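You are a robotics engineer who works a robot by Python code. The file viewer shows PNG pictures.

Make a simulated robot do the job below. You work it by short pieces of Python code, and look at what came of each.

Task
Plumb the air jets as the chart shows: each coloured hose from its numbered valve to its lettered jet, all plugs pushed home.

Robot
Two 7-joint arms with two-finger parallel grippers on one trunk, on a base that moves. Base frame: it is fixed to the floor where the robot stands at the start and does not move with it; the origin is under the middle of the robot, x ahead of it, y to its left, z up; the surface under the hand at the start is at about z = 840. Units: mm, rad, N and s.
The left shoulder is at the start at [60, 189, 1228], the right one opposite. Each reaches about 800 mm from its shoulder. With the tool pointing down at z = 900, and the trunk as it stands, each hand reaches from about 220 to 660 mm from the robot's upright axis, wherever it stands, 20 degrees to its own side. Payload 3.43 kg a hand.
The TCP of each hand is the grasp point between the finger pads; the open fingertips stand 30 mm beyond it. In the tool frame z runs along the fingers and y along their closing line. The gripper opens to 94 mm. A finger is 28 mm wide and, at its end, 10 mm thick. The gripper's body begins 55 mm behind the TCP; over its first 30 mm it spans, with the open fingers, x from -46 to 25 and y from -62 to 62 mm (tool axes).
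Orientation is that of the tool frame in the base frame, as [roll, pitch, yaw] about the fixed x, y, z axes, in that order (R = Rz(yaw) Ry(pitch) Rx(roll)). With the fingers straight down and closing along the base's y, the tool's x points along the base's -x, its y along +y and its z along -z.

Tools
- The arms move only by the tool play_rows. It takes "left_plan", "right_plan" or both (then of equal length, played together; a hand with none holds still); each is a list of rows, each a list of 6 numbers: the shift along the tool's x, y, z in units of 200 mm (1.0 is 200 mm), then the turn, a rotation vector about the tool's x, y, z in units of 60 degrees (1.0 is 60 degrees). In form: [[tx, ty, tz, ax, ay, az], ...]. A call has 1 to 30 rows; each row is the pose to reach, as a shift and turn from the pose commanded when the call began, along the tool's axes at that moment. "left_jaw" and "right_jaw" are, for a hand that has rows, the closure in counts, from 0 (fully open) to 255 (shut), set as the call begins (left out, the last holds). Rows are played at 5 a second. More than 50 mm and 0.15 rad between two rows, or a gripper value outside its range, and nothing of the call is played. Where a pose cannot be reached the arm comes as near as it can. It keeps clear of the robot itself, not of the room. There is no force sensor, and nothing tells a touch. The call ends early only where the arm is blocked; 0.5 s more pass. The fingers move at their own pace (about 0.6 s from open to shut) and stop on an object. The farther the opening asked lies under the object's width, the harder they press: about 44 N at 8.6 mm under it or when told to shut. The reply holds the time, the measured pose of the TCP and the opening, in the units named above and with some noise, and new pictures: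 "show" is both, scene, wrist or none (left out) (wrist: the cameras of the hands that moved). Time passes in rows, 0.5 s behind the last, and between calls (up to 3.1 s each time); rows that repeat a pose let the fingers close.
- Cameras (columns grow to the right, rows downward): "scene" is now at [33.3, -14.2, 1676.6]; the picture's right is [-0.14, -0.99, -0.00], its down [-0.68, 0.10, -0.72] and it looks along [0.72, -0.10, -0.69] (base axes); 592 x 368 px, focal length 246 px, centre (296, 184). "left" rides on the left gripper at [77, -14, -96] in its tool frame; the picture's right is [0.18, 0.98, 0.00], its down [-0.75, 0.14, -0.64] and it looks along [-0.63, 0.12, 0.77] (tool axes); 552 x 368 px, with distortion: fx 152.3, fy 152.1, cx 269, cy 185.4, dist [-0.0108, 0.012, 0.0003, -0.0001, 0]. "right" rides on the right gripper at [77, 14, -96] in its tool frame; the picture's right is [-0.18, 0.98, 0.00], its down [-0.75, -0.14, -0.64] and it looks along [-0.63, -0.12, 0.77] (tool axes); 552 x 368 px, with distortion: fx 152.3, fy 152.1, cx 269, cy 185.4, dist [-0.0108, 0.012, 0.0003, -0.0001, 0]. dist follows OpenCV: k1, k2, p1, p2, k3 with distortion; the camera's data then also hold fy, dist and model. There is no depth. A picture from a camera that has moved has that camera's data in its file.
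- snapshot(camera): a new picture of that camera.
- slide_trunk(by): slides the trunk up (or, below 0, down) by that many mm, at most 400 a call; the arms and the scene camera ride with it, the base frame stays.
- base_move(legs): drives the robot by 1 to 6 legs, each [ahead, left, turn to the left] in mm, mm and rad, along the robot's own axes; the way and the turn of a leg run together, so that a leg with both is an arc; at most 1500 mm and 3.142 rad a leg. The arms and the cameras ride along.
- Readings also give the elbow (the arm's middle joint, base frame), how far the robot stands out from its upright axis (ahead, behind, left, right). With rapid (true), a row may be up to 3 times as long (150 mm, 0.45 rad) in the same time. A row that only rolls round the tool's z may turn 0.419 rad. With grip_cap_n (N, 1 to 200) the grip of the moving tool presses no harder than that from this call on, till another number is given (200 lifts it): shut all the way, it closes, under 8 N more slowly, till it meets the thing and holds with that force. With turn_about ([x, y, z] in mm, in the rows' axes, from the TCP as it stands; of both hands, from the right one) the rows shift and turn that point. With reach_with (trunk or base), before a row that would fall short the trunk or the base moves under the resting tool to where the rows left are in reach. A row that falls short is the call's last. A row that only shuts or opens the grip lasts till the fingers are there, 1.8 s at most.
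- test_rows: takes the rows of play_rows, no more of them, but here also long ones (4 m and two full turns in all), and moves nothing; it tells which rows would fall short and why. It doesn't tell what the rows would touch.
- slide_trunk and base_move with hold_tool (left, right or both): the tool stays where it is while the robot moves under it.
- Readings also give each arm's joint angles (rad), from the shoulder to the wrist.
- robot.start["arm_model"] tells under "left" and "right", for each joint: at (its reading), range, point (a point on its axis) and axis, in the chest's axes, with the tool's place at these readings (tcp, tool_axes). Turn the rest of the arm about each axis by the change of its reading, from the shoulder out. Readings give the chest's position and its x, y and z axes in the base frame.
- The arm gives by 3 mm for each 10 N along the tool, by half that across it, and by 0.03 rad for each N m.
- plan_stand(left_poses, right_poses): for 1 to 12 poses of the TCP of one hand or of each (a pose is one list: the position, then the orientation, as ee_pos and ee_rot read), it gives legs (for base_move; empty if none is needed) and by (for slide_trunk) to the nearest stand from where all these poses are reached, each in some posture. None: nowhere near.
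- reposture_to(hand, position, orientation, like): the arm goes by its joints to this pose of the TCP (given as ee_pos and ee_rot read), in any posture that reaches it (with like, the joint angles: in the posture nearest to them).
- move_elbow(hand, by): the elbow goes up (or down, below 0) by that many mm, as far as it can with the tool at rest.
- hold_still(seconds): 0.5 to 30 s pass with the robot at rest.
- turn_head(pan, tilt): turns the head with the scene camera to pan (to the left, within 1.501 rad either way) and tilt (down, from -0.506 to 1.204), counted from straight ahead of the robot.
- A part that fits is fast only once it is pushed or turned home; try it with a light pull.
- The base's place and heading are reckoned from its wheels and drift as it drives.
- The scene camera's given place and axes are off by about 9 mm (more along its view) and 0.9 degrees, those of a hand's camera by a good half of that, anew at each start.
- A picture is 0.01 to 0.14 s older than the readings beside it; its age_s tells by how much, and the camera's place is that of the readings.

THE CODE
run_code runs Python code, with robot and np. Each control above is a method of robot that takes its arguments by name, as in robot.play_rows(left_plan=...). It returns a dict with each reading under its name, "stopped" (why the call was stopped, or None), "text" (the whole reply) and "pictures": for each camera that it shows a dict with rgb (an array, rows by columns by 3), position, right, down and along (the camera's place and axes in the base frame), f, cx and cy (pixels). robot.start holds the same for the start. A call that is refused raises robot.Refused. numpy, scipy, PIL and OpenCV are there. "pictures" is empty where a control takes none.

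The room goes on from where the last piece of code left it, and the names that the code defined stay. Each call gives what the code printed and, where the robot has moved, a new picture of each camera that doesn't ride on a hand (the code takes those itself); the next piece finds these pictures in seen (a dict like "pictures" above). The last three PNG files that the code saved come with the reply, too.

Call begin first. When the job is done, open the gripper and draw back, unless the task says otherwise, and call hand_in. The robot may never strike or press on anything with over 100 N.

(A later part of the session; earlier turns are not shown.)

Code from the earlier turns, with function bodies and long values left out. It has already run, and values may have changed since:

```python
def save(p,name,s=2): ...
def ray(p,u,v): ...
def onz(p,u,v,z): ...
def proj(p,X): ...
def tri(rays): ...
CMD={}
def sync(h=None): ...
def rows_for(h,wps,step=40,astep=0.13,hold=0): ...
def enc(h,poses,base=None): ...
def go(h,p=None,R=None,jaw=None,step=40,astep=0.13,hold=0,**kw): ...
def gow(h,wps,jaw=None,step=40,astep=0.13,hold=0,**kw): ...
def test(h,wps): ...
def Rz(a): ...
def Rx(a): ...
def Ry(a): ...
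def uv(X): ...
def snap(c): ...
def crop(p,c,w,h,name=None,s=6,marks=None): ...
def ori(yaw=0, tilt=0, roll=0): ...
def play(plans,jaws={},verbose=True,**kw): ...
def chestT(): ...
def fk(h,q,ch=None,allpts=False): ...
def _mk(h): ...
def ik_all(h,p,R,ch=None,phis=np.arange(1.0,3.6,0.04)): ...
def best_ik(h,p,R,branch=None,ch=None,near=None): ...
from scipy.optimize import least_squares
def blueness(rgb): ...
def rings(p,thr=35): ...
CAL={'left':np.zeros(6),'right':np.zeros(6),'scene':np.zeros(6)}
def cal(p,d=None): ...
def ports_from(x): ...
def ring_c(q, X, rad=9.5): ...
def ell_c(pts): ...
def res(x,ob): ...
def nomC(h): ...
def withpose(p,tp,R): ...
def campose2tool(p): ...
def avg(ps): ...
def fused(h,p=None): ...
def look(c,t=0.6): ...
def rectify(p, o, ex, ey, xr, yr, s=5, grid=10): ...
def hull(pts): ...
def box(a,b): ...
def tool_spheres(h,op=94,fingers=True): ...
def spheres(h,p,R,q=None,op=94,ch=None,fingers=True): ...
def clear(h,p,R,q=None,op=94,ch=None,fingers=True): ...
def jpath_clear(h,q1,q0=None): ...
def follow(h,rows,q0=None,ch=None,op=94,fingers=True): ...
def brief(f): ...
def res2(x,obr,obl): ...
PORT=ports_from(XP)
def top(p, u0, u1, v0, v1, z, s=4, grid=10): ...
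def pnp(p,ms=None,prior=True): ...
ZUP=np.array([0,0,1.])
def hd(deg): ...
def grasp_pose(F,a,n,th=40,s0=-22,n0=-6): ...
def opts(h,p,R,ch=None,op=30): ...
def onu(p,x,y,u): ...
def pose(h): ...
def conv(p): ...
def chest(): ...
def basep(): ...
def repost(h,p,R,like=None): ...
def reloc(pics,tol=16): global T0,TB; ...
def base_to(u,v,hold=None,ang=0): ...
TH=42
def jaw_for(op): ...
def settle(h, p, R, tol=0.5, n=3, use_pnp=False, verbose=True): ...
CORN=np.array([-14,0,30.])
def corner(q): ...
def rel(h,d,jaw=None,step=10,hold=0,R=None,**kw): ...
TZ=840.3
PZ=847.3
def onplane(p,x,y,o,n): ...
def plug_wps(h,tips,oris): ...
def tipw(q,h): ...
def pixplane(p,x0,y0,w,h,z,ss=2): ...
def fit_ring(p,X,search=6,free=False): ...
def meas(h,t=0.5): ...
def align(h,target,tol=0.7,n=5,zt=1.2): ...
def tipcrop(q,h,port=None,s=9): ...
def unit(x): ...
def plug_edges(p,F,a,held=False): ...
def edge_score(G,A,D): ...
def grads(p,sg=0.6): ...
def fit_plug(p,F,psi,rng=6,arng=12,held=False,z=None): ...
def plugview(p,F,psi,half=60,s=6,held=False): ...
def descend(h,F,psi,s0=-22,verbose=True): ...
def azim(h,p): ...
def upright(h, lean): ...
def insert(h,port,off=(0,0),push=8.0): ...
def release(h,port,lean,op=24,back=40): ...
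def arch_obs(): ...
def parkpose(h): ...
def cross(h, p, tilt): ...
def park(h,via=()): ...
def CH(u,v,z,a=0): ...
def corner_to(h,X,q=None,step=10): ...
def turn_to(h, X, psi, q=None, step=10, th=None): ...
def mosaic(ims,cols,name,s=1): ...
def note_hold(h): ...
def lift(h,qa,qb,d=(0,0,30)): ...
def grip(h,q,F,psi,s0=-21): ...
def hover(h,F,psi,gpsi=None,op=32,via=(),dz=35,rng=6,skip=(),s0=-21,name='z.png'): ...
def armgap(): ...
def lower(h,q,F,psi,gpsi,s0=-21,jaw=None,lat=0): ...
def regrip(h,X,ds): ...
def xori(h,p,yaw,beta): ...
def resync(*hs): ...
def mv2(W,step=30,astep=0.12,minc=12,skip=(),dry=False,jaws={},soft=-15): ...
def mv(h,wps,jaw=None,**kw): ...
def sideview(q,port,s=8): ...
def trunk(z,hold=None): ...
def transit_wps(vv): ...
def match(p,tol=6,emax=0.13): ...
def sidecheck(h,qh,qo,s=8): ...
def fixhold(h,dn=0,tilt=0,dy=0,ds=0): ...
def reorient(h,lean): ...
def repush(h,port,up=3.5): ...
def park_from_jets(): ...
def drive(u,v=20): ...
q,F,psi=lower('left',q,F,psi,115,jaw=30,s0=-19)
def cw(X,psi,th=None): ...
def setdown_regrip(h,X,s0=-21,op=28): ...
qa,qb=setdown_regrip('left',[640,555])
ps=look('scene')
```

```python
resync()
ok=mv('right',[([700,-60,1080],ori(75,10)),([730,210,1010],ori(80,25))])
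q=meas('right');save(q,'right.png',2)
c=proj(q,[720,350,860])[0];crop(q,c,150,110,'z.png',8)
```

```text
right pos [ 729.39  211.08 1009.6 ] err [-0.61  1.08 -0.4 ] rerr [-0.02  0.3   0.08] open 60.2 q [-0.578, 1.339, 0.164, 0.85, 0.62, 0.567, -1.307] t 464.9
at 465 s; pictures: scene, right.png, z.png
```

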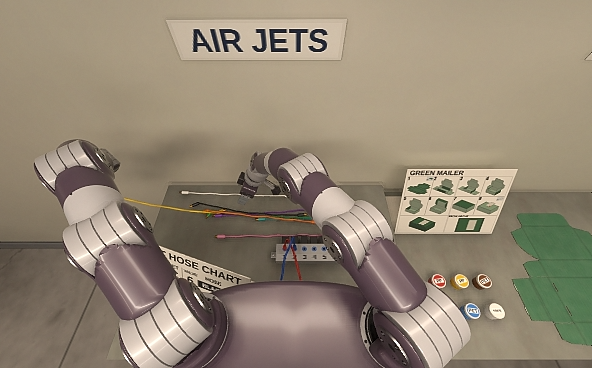

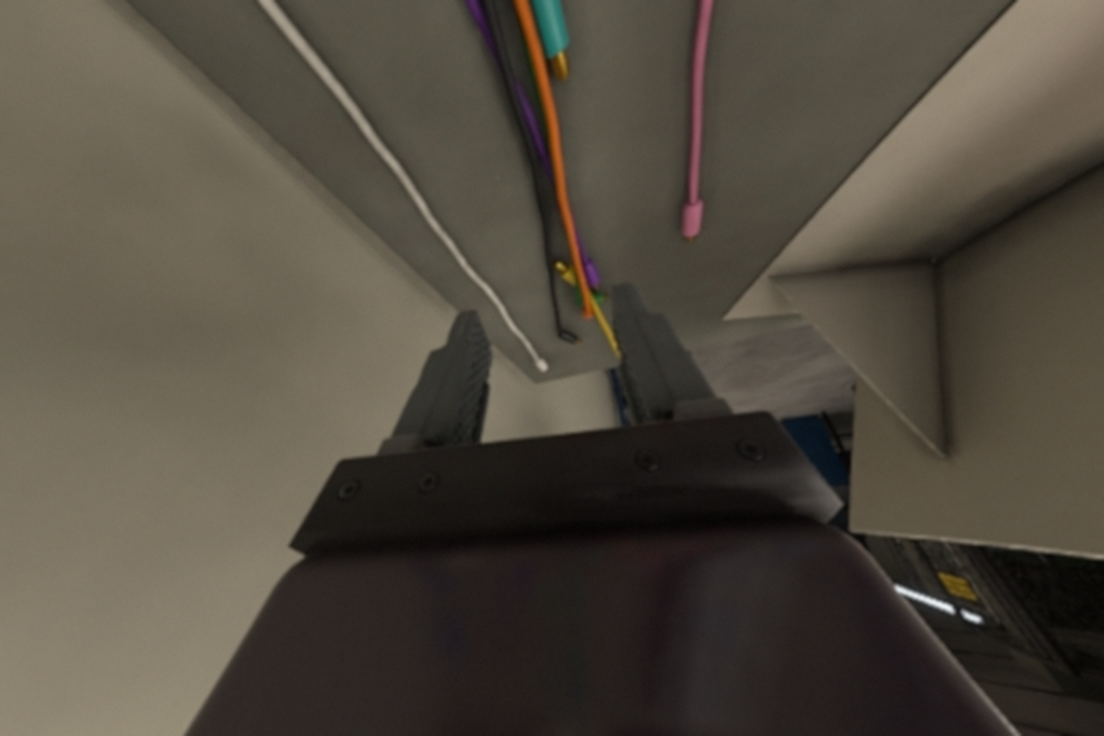

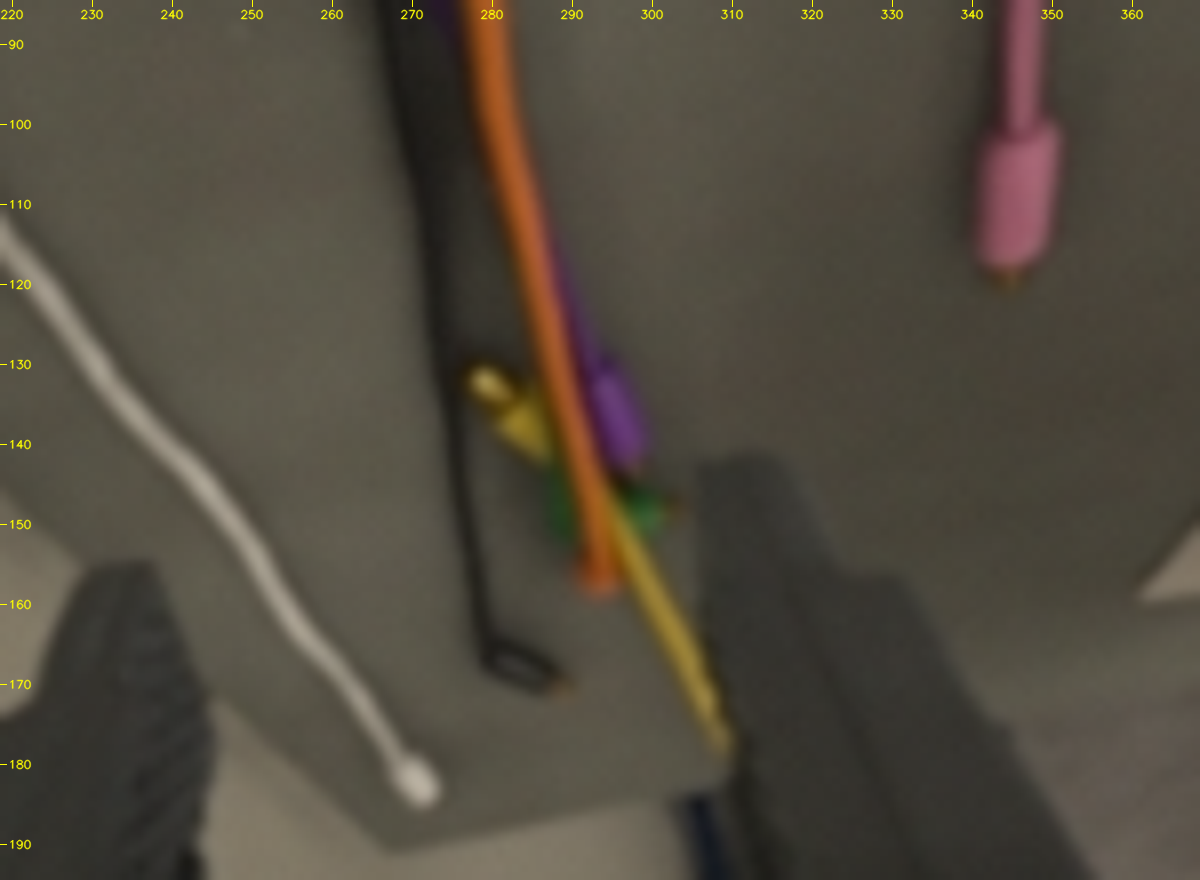

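```python
ok=mv('left',[cw([655,730,1170],88),cw([650,715,1250],88)],step=12,minc=20)
q=meas('right');save(q,'right.png',2)
ps=look('scene',0);crop(ps,(230,200),240,130,'z.png',6)
```

```text
left pos [ 651.14  701.75 1280.3 ] err [ 1.59 -0.33 -0.18] rerr [-0.09  0.33 -0.04] open 12.2 q [0.728, 0.833, 0.002, 1.318, -1.094, 0.649, -1.539] t 468.6
at 470 s; pictures: scene, right.png, z.png
```

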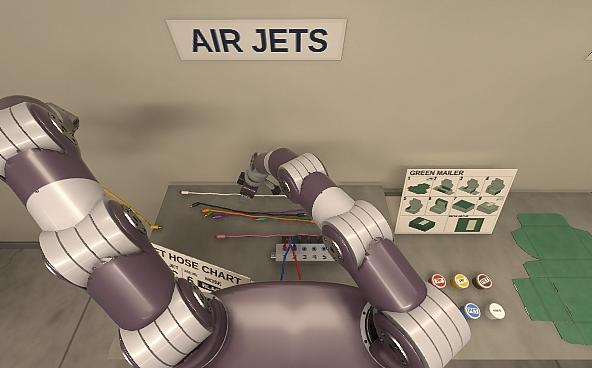

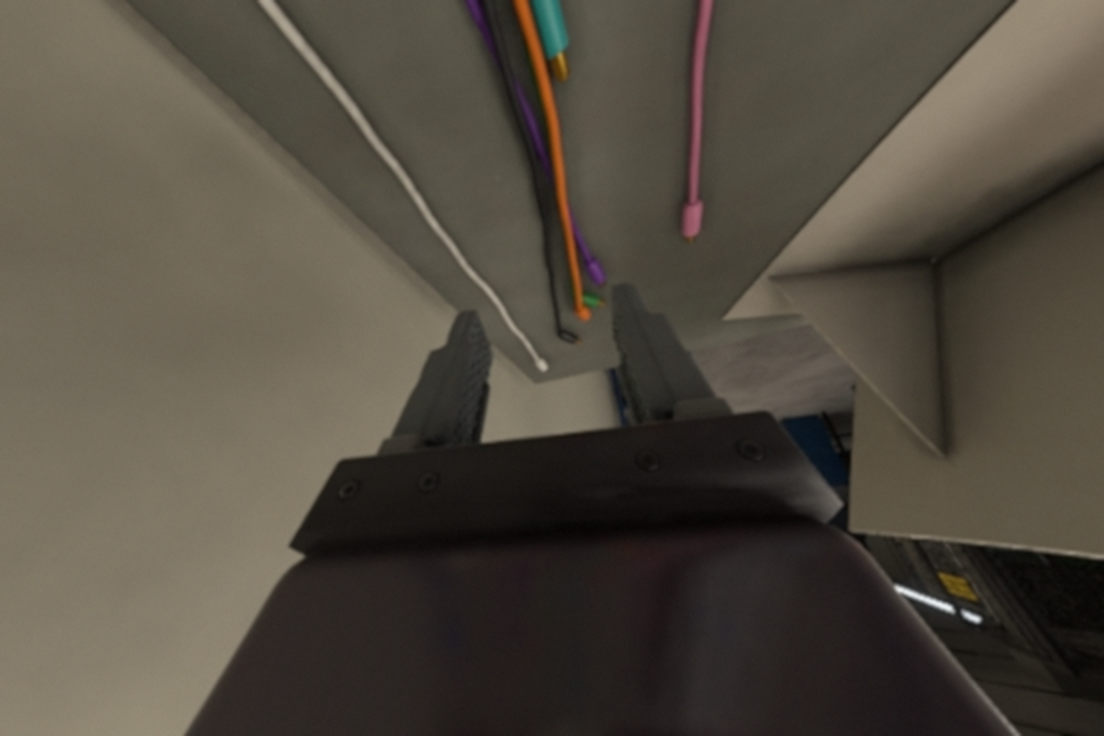

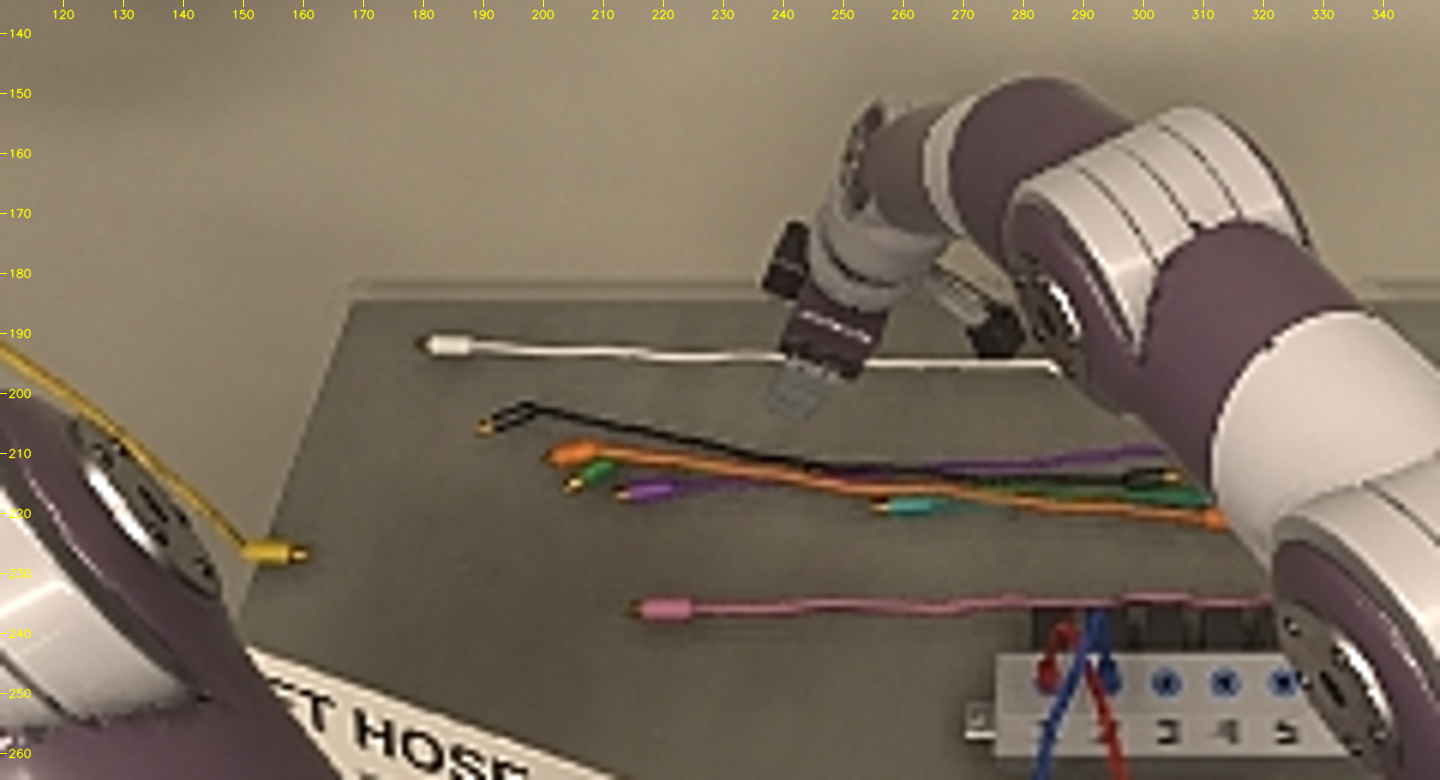

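```python
resync()
ok=mv('right',[([700,0,1120],ori(75,10)),([600,-330,1150],ori(60,0))])
p1=np.array([670,640,1290.]);p2=np.array([700,665,1330.])
w=[(p1,xori('left',p1,-105,28)),(p2,xori('left',p2,-105,88)),([720,560,1300],ori(-25,50)),([700,450,1290],ori(-75,42))]
mv('left',w,dry=True)
```

```text
right pos [ 598.07 -331.38 1149.2 ] err [-1.93 -1.38 -0.8 ] rerr [-0.    0.11  0.18] open 60.2 q [0.469, 0.428, 0.442, 1.789, 0.003, 0.483, -1.518] t 475.2
left {'ok': False, 'row': 22, 'n': 42, 'q': array([ 0.77,  0.5 ,  0.25,  1.53, -0.62, -0.11, -1.3 ]), 'mg': np.float64(0.32247019096139595)} {}
at 475 s; pictures: scene
```

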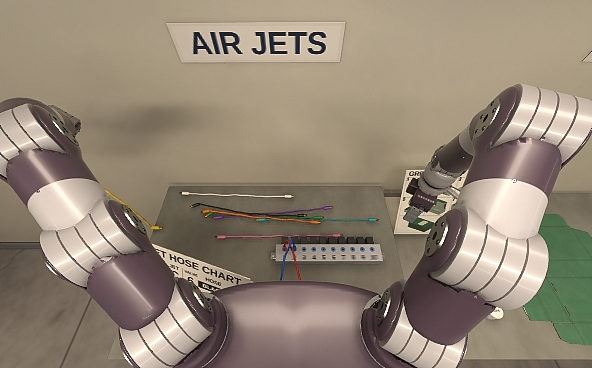

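```python
p2=np.array([670,640,1330.])
w=[(p1,xori('left',p1,-105,28)),(p2,xori('left',p2,-105,92)),([760,520,1320],Rz(-65)@xori('left',p2,-105,85)),([700,450,1290],ori(-75,42))]
f=follow('left',rows_for('left',w,30,0.12));print(f['ok']);print(np.array(f['qs'])[::2])
```

```text
True
[[ 0.74  0.76  0.14  1.24 -0.91  0.58 -1.72]
 [ 0.78  0.62  0.32  1.14 -0.44  0.55 -2.21]
 [ 0.82  0.55  0.42  1.05  0.    0.64 -2.65]
 [ 0.82  0.37  0.6   1.17  0.    0.29 -2.65]
 [ 0.82  0.26  0.72  1.27 -0.01 -0.05 -2.64]
 [ 0.82  0.22  0.8   1.35 -0.   -0.39 -2.65]
 [ 0.82  0.25  0.83  1.41 -0.   -0.74 -2.65]
 [ 0.82  0.28  0.97  1.31  0.   -1.02 -2.65]
 [ 0.86  0.28  0.95  1.33 -0.32 -1.02 -2.49]
 [ 0.89  0.31  0.92  1.29 -0.63 -1.04 -2.32]
 [ 0.91  0.37  0.9   1.2  -0.92 -1.07 -2.14]
 [ 0.91  0.49  0.79  1.13 -1.17 -1.15 -1.99]
 [ 0.89  0.62  0.68  1.01 -1.39 -1.25 -1.84]
 [ 0.88  0.52  0.7   1.09 -1.45 -1.12 -1.62]
 [ 0.86  0.48  0.61  1.22 -1.54 -1.01 -1.39]
 [ 0.84  0.46  0.54  1.28 -1.69 -0.92 -1.08]
 [ 0.82  0.43  0.54  1.25 -1.89 -0.89 -0.72]
 [ 0.8   0.44  0.51  1.21 -2.09 -0.92 -0.34]
 [ 0.78  0.49  0.47  1.14 -2.27 -1.01 -0.  ]
 [ 0.77  0.55  0.44  1.06 -2.39 -1.14  0.29]
 [ 0.76  0.62  0.43  0.94 -2.47 -1.3   0.55]
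 [ 0.75  0.7   0.43  0.79 -2.51 -1.47  0.79]
 [ 0.75  0.82  0.35  0.72 -2.51 -1.63  0.99]]
at 475 s; pictures: none, as the robot has not moved
```

```python
w=[(p1,xori('left',p1,-105,28)),(p2,xori('left',p2,-105,92)),([750,520,1330],Rz(-65)@xori('left',p2,-105,85)),([710,380,1300],ori(-55,42)),([690,150,1300],ori(-80,42))]
ok=mv('left',w,step=22,astep=0.1)
ps=look('scene',1.5);pr=look('right',0);save(pr,'right.png',2);save(ps,'scene.png',2)
```

```text
left pos [ 689.65  151.68 1298.6 ] err [-0.35  1.68 -1.4 ] rerr [ 0.14 -0.13  0.05] open 12.2 q [0.192, 0.487, 0.003, 1.826, -2.262, -1.049, 1.004] t 490.4
at 492 s; pictures: scene, right.png, scene.png
```

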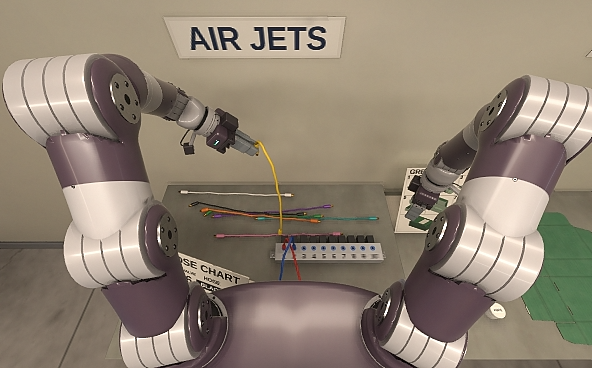

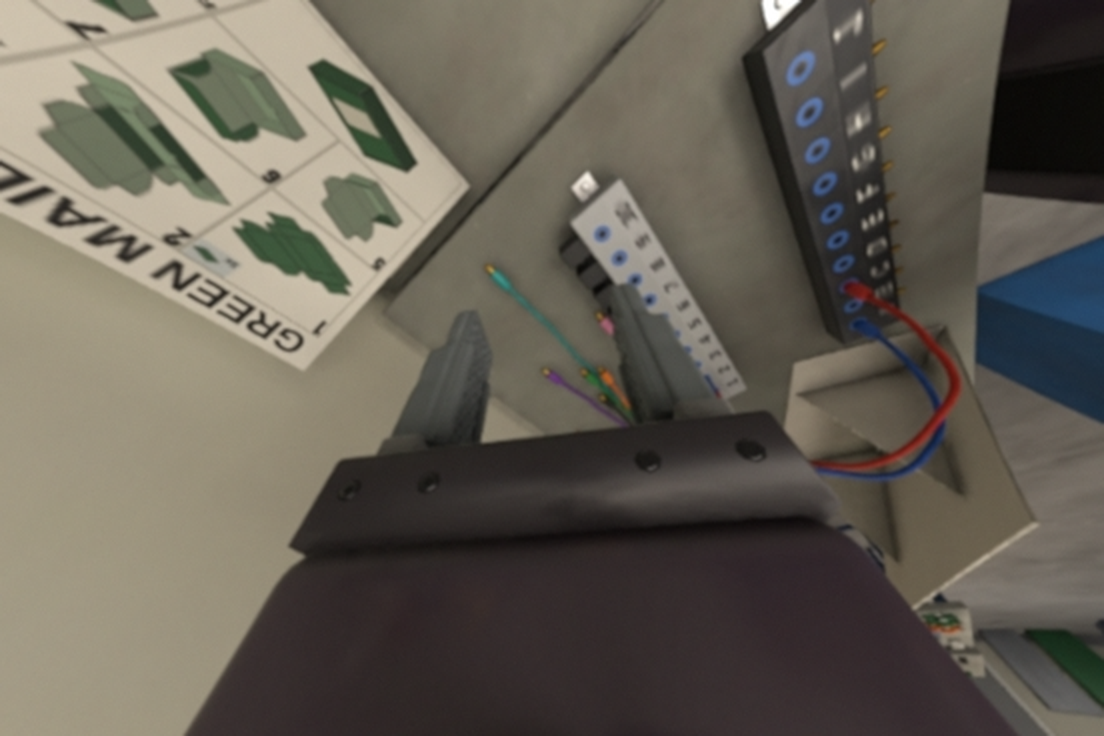

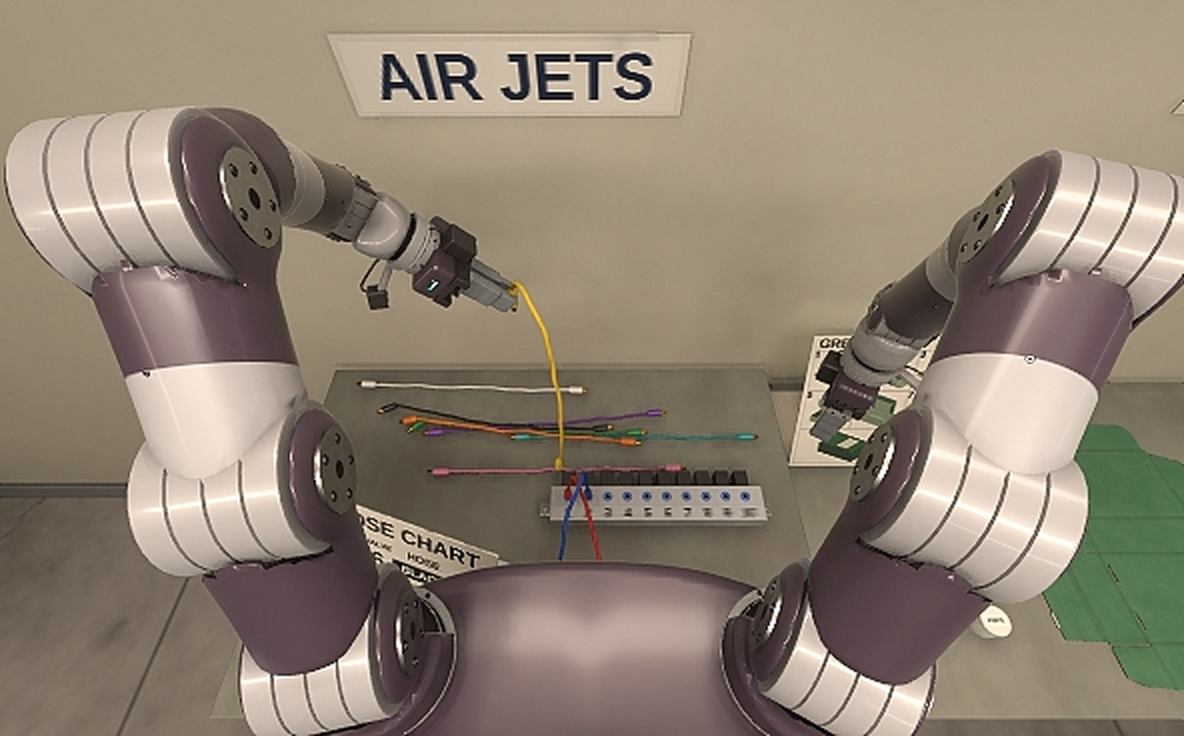

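```python
mv('right',[([680,-250,1000],ori(80,20))])
pr=meas('right');ps=look('scene',0)
mosaic([crop(pr,(290,140),120,120,s=6),crop(ps,(285,215),120,120,s=6)],2,'z.png')
```

```text
right pos [ 681.99 -251.16 1002.1 ] err [ 1.99 -1.16  2.1 ] rerr [0.11 0.01 0.02] open 60.2 q [0.368, 0.979, 0.377, 1.407, 0.693, 0.557, -2.389] t 497.8
at 499 s; pictures: scene, z.png
```

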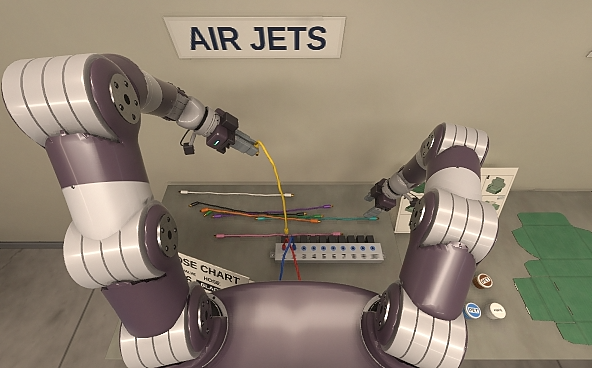

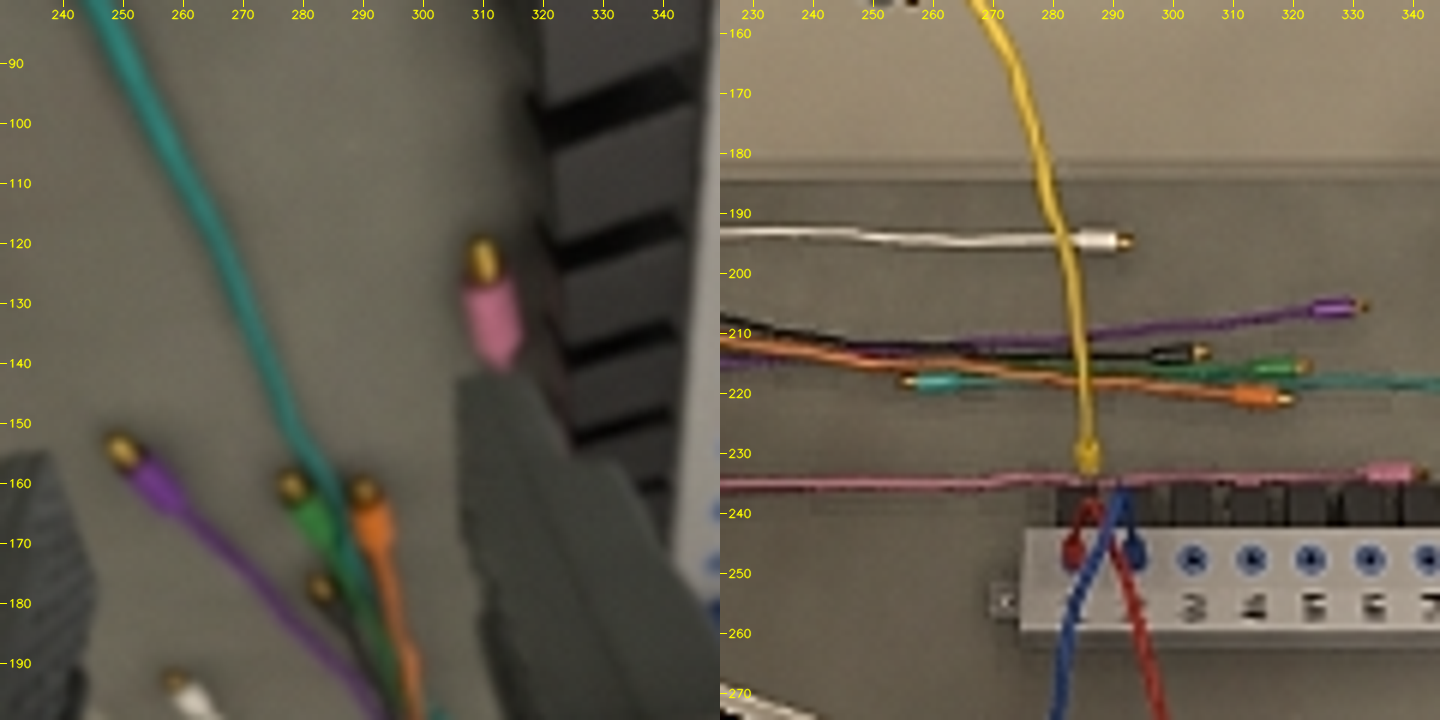

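```python
mv('right',[([680,-250,1000],ori(88,30))],jaw=0)
pr=meas('right',2);ps=look('scene',0)
mosaic([crop(pr,(280,150),120,120,s=6),crop(ps,(285,215),120,120,s=6)],2,'z.png')
```

```text
right pos [ 682.21 -252.57 1001.6 ] err [ 2.21 -2.57  1.6 ] rerr [ 0.25 -0.09 -0.02] open 93.9 q [0.435, 1.077, 0.346, 1.281, 0.709, 0.796, -2.564] t 503.3
at 506 s; pictures: scene, z.png
```

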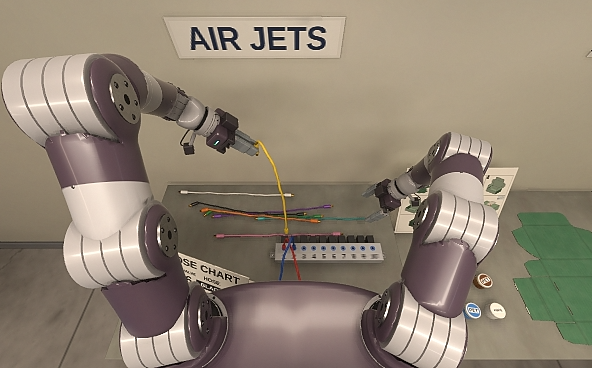

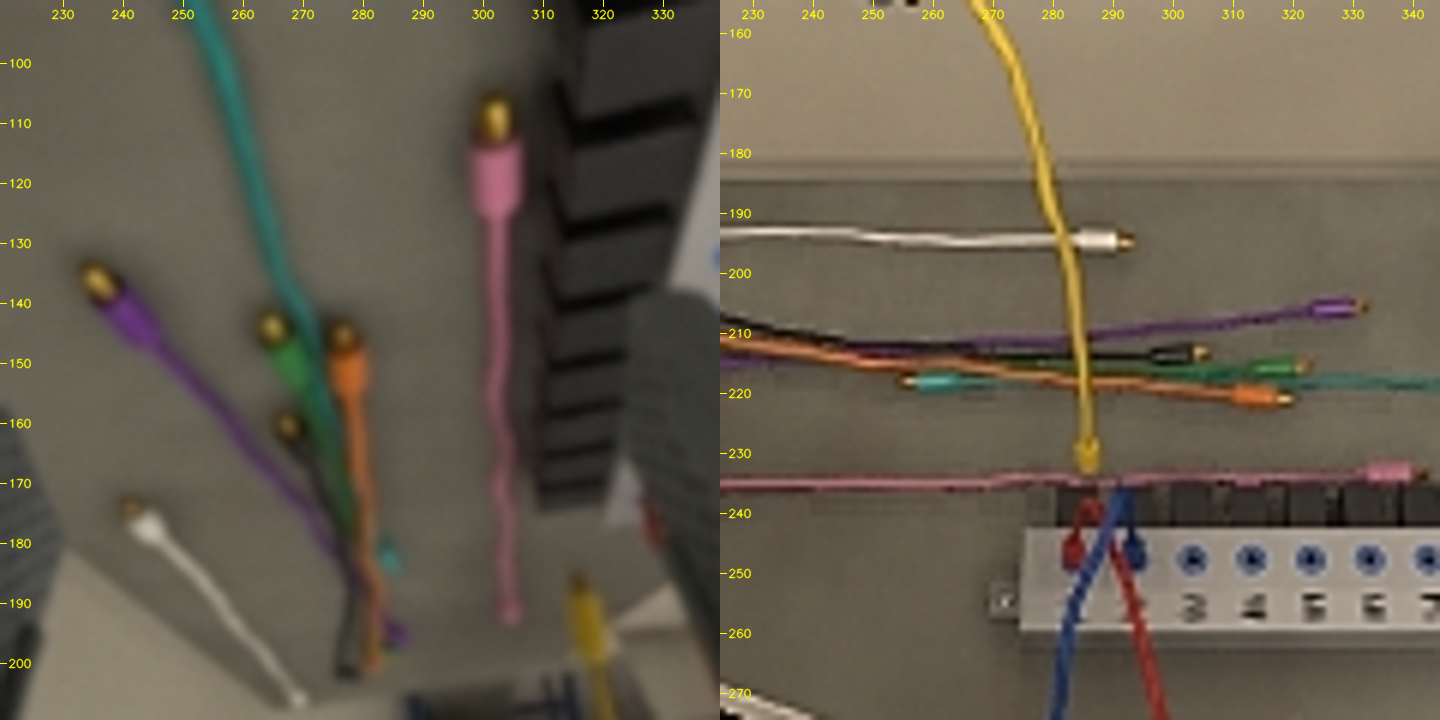

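```python
obs=[(PORT['3'],(303.5,247.7)),(PORT['5'],(323.1,247.6)),(PORT['7'],(342.7,247.6)),(np.array([622,340,PZ]),(216.3,235.0)),(np.array([833,547,PZ]),(180.8,191.8)),(np.array([705,-316,PZ]),(375.8,218.2))]
def fs(d):
    q=cal(ps,d);return np.r_[np.array([proj(q,X)[0]-np.array(c) for X,c in obs]).ravel()/0.5,d[:3]/8,d[3:]/0.015]
s=least_squares(fs,np.zeros(6));print(np.round(s.x,4).tolist(),s.fun[:12]*.5);CAL['scene']=s.x;ps=cal(ps)
print(tri([ray(pr,315.5,185),ray(ps,286,234.5)]),pose('left')[0])
```

```text
[4.9876, 6.016, -5.5895, -0.0059, -0.0058, -0.006] [ 0.04  0.02 -0.03  0.09 -0.09  0.07  0.55  0.37 -0.44 -0.39  0.   -0.11]
(array([602.96,  58.09, 910.94]), [2.397339842191783, 2.3973398421918835]) [ 689.94  151.47 1298.9 ]
at 506 s; pictures: none, as the robot has not moved
```

```python
resync()
ok=mv('right',[([600,-330,1080],ori(60,5)),([520,-340,1030],ori(25,5))])
ok=ok and mv('left',[([750,120,1300],None),([752,-185,1290],None)],step=14)
pr=meas('right',2.5);ps=look('scene',0)
mosaic([crop(pr,(280,170),140,120,s=6),crop(ps,(350,200),120,120,s=6)],2,'z.png')
```

```text
right pos [ 519.52 -342.17 1028.8 ] err [-0.48 -2.17 -1.2 ] rerr [ 0.2  -0.08  0.24] open 93.9 q [0.667, 0.435, 0.873, 1.719, 0.827, 0.112, -1.929] t 512.8
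left pos [ 753.19 -188.03 1289.2 ] err [ 1.19 -3.03 -0.8 ] rerr [0.09 0.01 0.14] open 12.2 q [-0.52, 0.927, -0.108, 1.185, -2.34, -0.794, 1.784] t 519.4
at 523 s; pictures: scene, z.png
```

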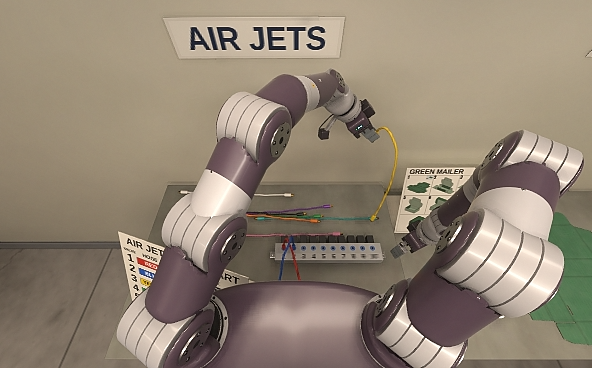

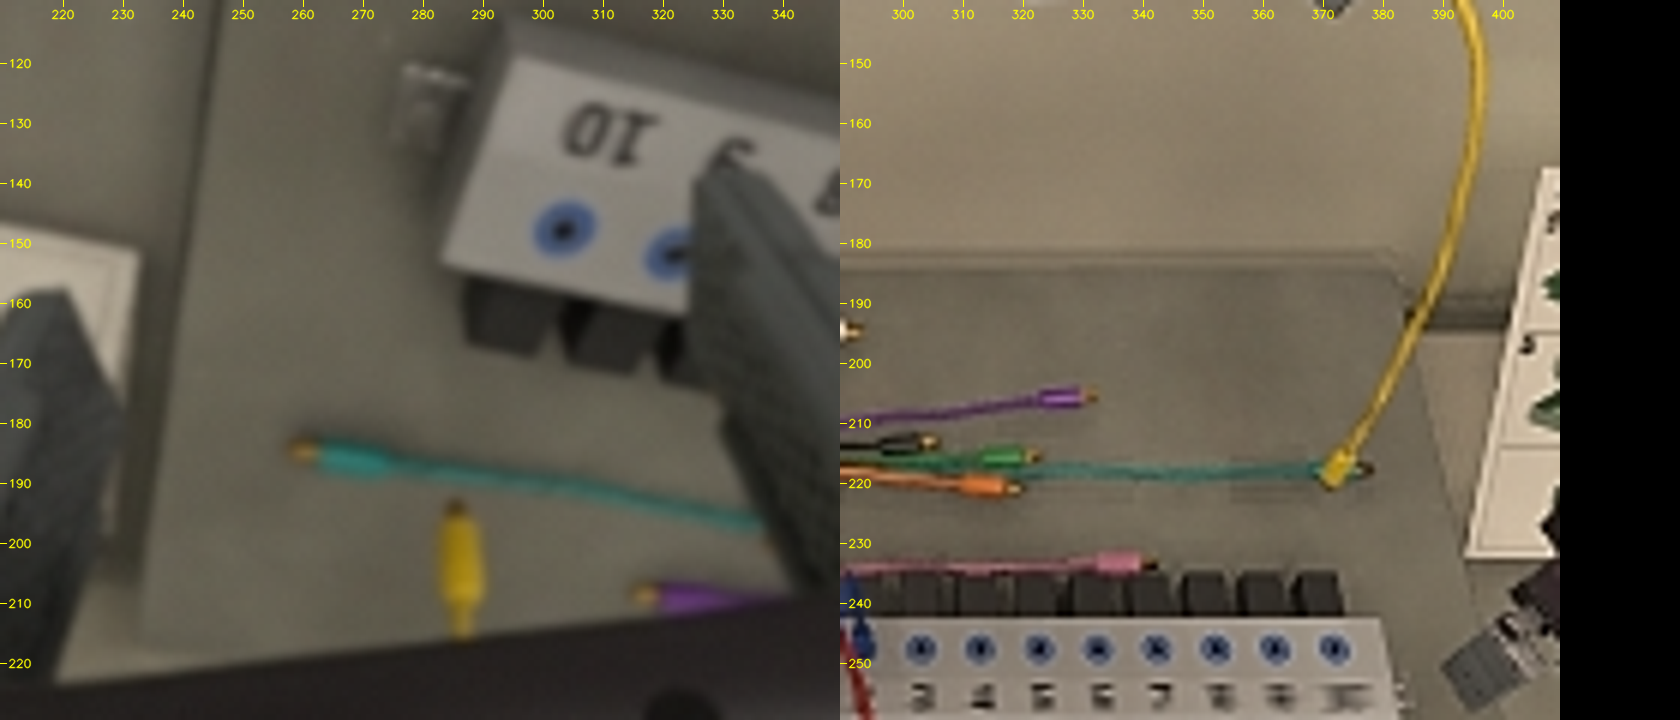

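```python
print(tri([ray(pr,285.5,192.5),ray(ps,371,221.5)]))
ok=mv('left',[([748,-185,1232],None),([738,-130,1170],None),([720,-40,1090],None),([705,60,1030],None),([700,120,1010],None)],step=12)
pr=meas('right',1);ps=look('scene',0)
mosaic([crop(pr,(300,170),140,120,s=6),crop(ps,(330,200),140,120,s=6)],2,'z.png')
```

```text
(array([ 658.61, -274.16,  906.03]), [0.6877683189351658, 0.6877683189353296])
left pos [ 703.47  117.35 1011.5 ] err [ 3.47 -2.65  1.5 ] rerr [0.07 0.09 0.12] open 12.2 q [0.099, 1.075, 0.356, 1.426, -1.806, -0.754, 0.415] t 535.0
at 536 s; pictures: scene, z.png
```

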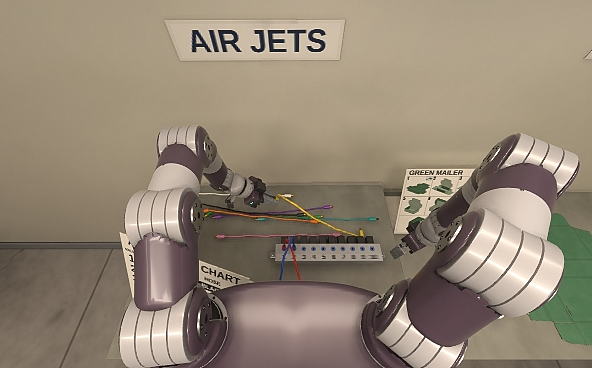

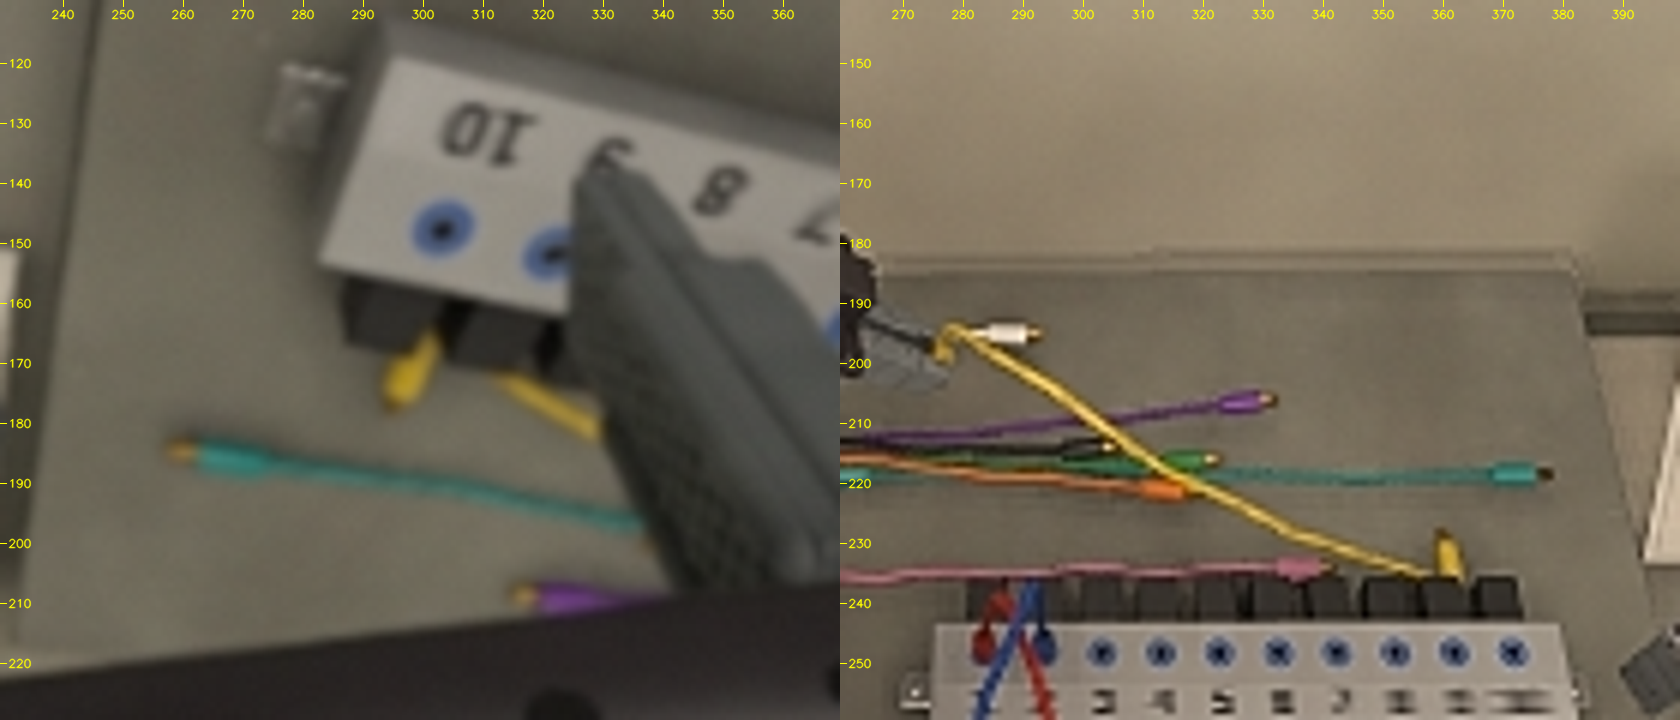

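```python
ok=mv('left',[([735,20,1120],None),([750,-100,1230],None),([755,-200,1275],None)],step=14)
pr=meas('right',3);ps=look('scene',0)
mosaic([crop(pr,(280,170),140,120,s=5),crop(ps,(350,200),120,120,s=5)],2,'z.png')
```

```text
left pos [ 753.42 -200.37 1274.3 ] err [-1.58 -0.37 -0.7 ] rerr [0.19 0.07 0.1 ] open 12.2 q [-0.539, 0.972, -0.086, 1.134, -2.33, -0.77, 1.782] t 544.4
at 547 s; pictures: scene, z.png
```

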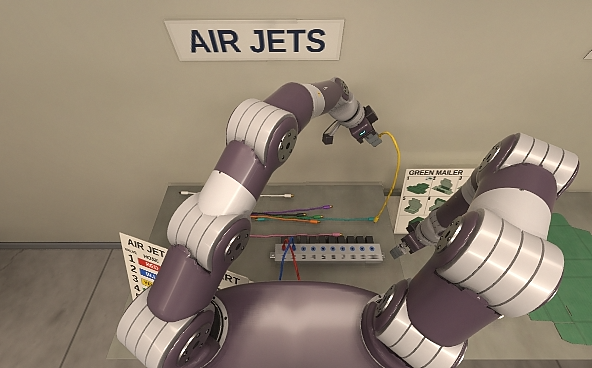

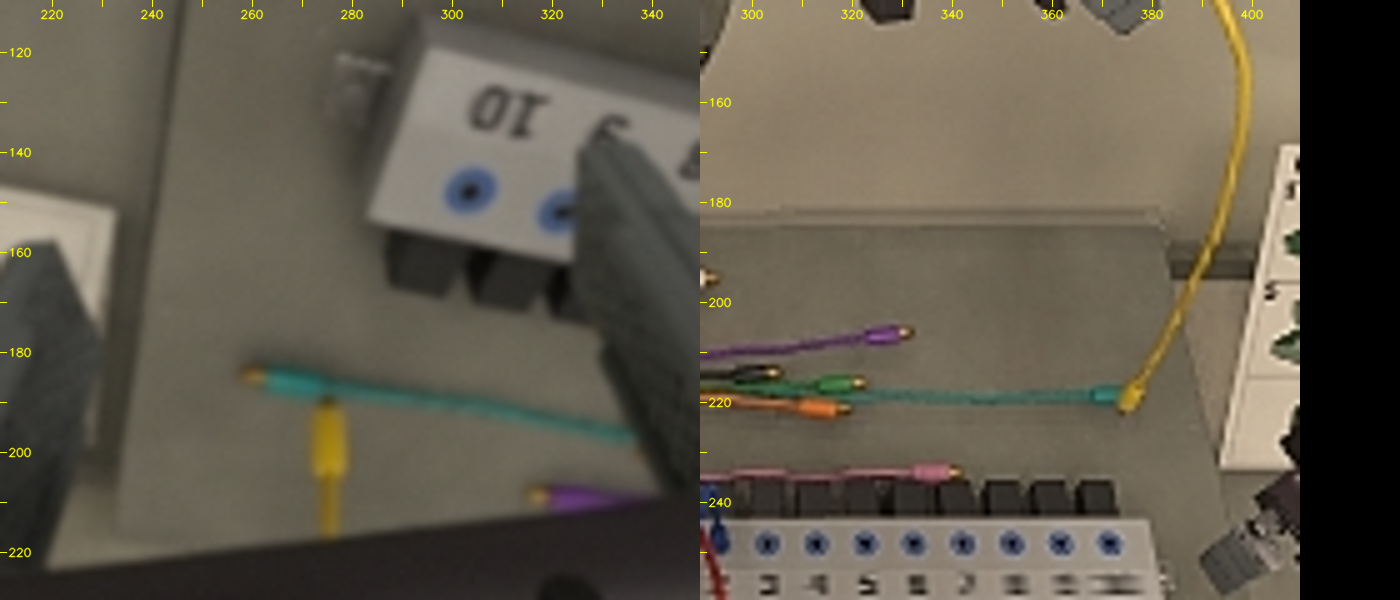

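```python
T,e=tri([ray(pr,275.3,188.5),ray(ps,374.3,222.5)]);print(T,e)
resync('left');p=CMD['left'][0].copy();p[2]-=T[2]-TZ+1;T0_=np.array([T[0],T[1],TZ]);off=np.array([4,-21,-4.]);L0=np.linalg.norm(p+off-T0_);print(L0)
w=[(p,None)]
for dv,du,dl in((40,-3,3),(90,-8,7),(150,-15,13),(210,-25,21),(265,-35,32),(305,-42,44),(325,-45,52)):
    xy=p[:2]+[du,dv];z=np.sqrt((L0+dl)**2-np.sum((xy+off[:2]-T0_[:2])**2))+TZ+4;w.append((np.r_[xy,z],None))
print([x[0] for x in w])
ok=mv('left',w,step=10)
pr=meas('right',1);ps=look('scene',0)
mosaic([crop(pr,(300,170),140,120,s=5),crop(ps,(330,200),140,120,s=5)],2,'z.png')
```

```text
[ 664.82 -293.58  892.32] [0.09453745124779366, 0.09453745124774497]
395.38875523142497
[array([ 752.75, -199.47, 1221.84]), array([ 749.75, -159.47, 1215.8 ]), array([ 744.75, -109.47, 1202.45]), array([ 737.75,  -49.47, 1177.6 ]), array([ 727.75,   10.53, 1142.21]), array([ 717.75,   65.53, 1099.45]), array([ 710.75,  105.53, 1062.48]), array([ 707.75,  125.53, 1042.95])]
left pos [ 713.16  122.25 1042.3 ] err [ 5.41 -3.28 -0.65] rerr [-0.08  0.1  -0.14] open 12.2 q [0.11, 0.997, 0.367, 1.429, -1.881, -0.775, 0.506] t 559.4
at 560 s; pictures: scene, z.png
```

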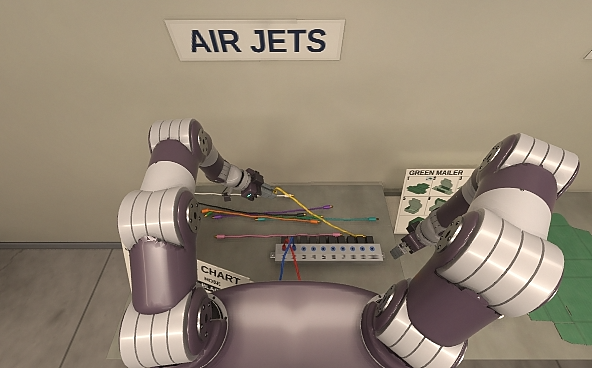

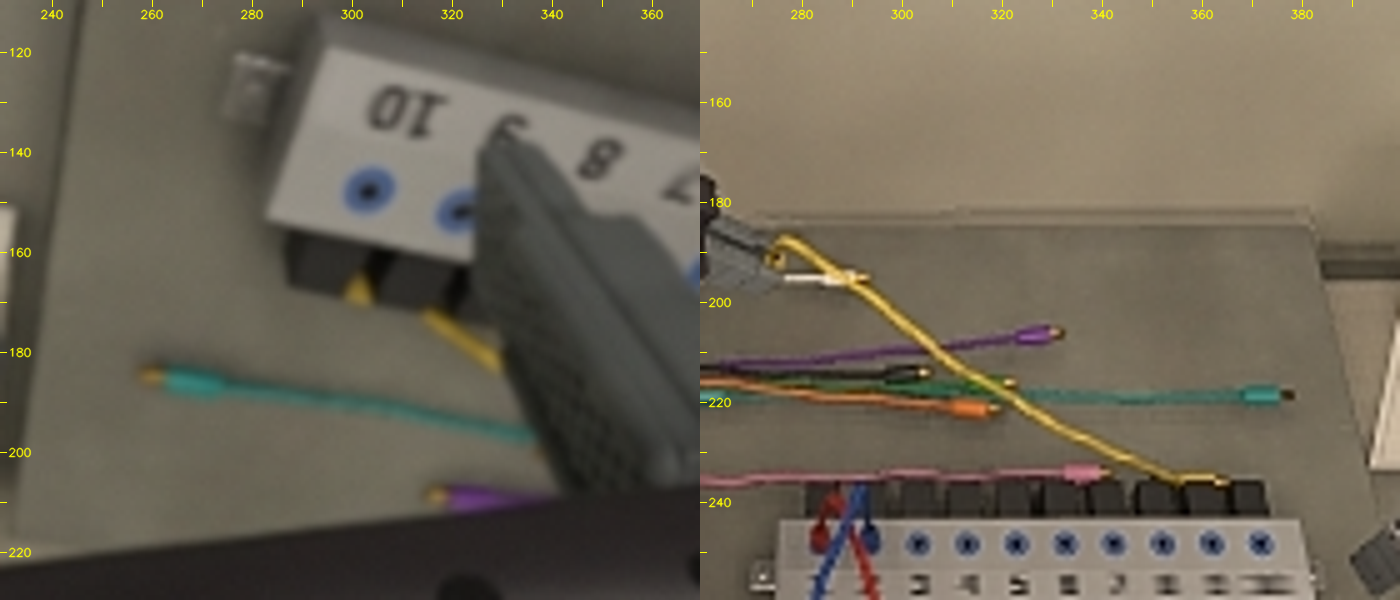

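```python
resync()
ok=mv('left',[([750,60,1150],None),([765,0,1305],None)],step=14)
T=np.array([765,0,1305])+[-88,-92,-383]
def stand_view(T,yaw,back=45,dz=8):
    R=ori(yaw,TH);return (T-R@np.array([14.5,0,51.])-hd(yaw)*back+[0,0,dz],R)
p=np.array([600,-300,1060.])
ok=ok and mv('right',[(p,ori(30,-5)),(p,xori('right',p,30,55)),stand_view(T,45,70,25)])
v1=meas('right',3);ps=look('scene',0);print(v1['seen'])
mosaic([crop(v1,(275,160),140,120,s=5,marks=proj(v1,T)),crop(ps,(330,200),120,120,s=5,marks=proj(ps,T))],2,'z.png')
```

```text
left pos [ 764.64   -0.88 1304.6 ] err [-0.36 -0.88 -0.4 ] rerr [ 0.16 -0.13  0.04] open 12.2 q [-0.159, 0.67, 0.04, 1.422, -2.251, -0.948, 1.381] t 566.2
right {'ok': False, 'row': 7, 'n': 21, 'q': array([ 0.35,  0.07,  1.37,  1.35, -0.66,  0.09, -0.22]), 'mg': np.float64(0.2882933771175178)} {}
NOT PLAYED
['3', '4', '5', '6', '10']
at 569 s; pictures: scene, z.png
```

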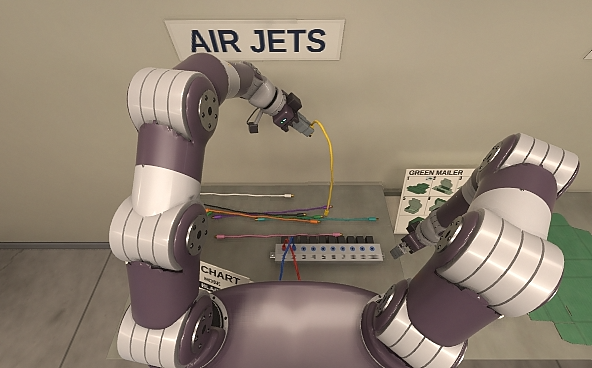

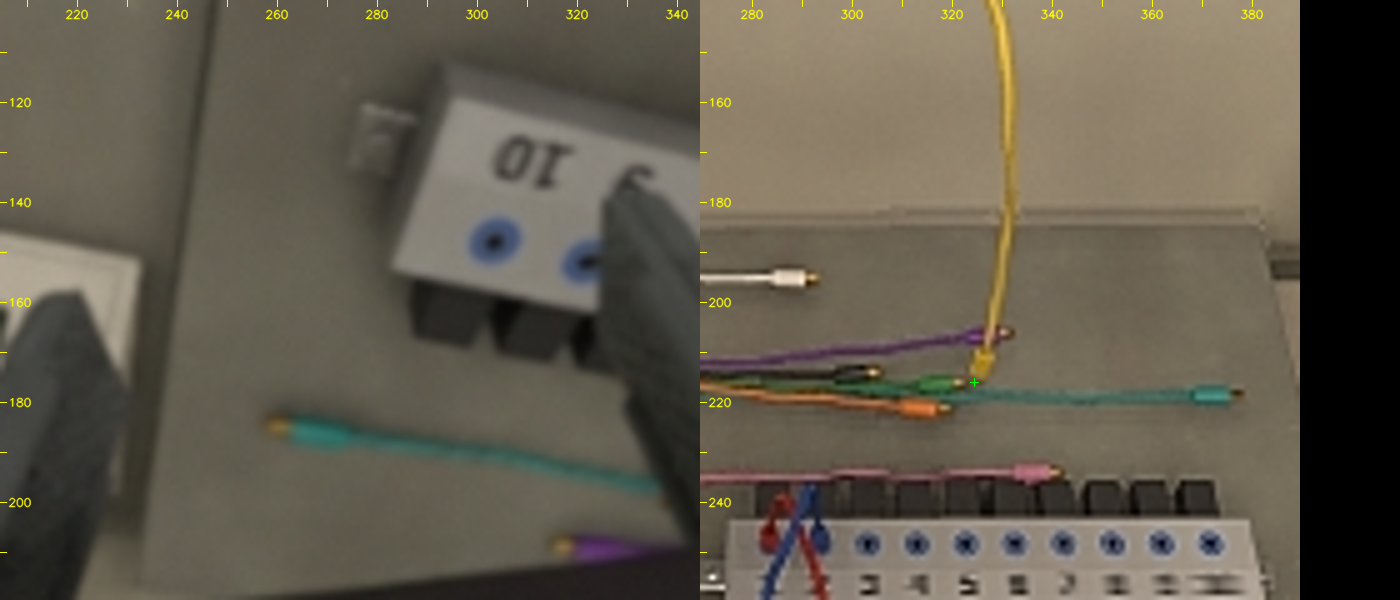

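```python
ok=mv('right',[(p,xori('right',p,30,-8)),(p,xori('right',p,30,55)),stand_view(T,45,60,22)])
V=[]
if ok:
    V.append(meas('right',1))
    for yaw in(110,77):
        if mv('right',[stand_view(T,yaw,55,12)]): V.append(meas('right',1))
    print([v['seen'] for v in V])
    mosaic([crop(v,(275,160),90,100,s=6,marks=proj(v,T)) for v in V],3,'z.png')
```

```text
right pos [ 622.66 -151.93  989.4 ] err [ 4.6 -1.  -2.2] rerr [-0.12 -0.04 -0.56] open 93.9 q [0.304, 1.133, 0.258, 2.026, -0.857, -0.89, -0.318] t 574.2
right pos [ 705.29 -164.86  978.4 ] err [ 1.5   0.76 -3.2 ] rerr [-0.16  0.28 -0.37] open 93.9 q [0.258, 1.576, -0.173, 1.173, -2.487, -1.131, 0.515] t 578.8
right pos [ 658.75 -168.92  979.9 ] err [-0.62 -0.58 -1.7 ] rerr [-0.07 -0.05 -0.44] open 93.9 q [0.361, 1.29, 0.049, 1.689, -1.812, -0.752, 0.157] t 581.8
[['3', '4', '5'], ['5', '6', '7', '8'], ['3', '4', '5', '6', '7']]
at 583 s; pictures: scene, z.png
```

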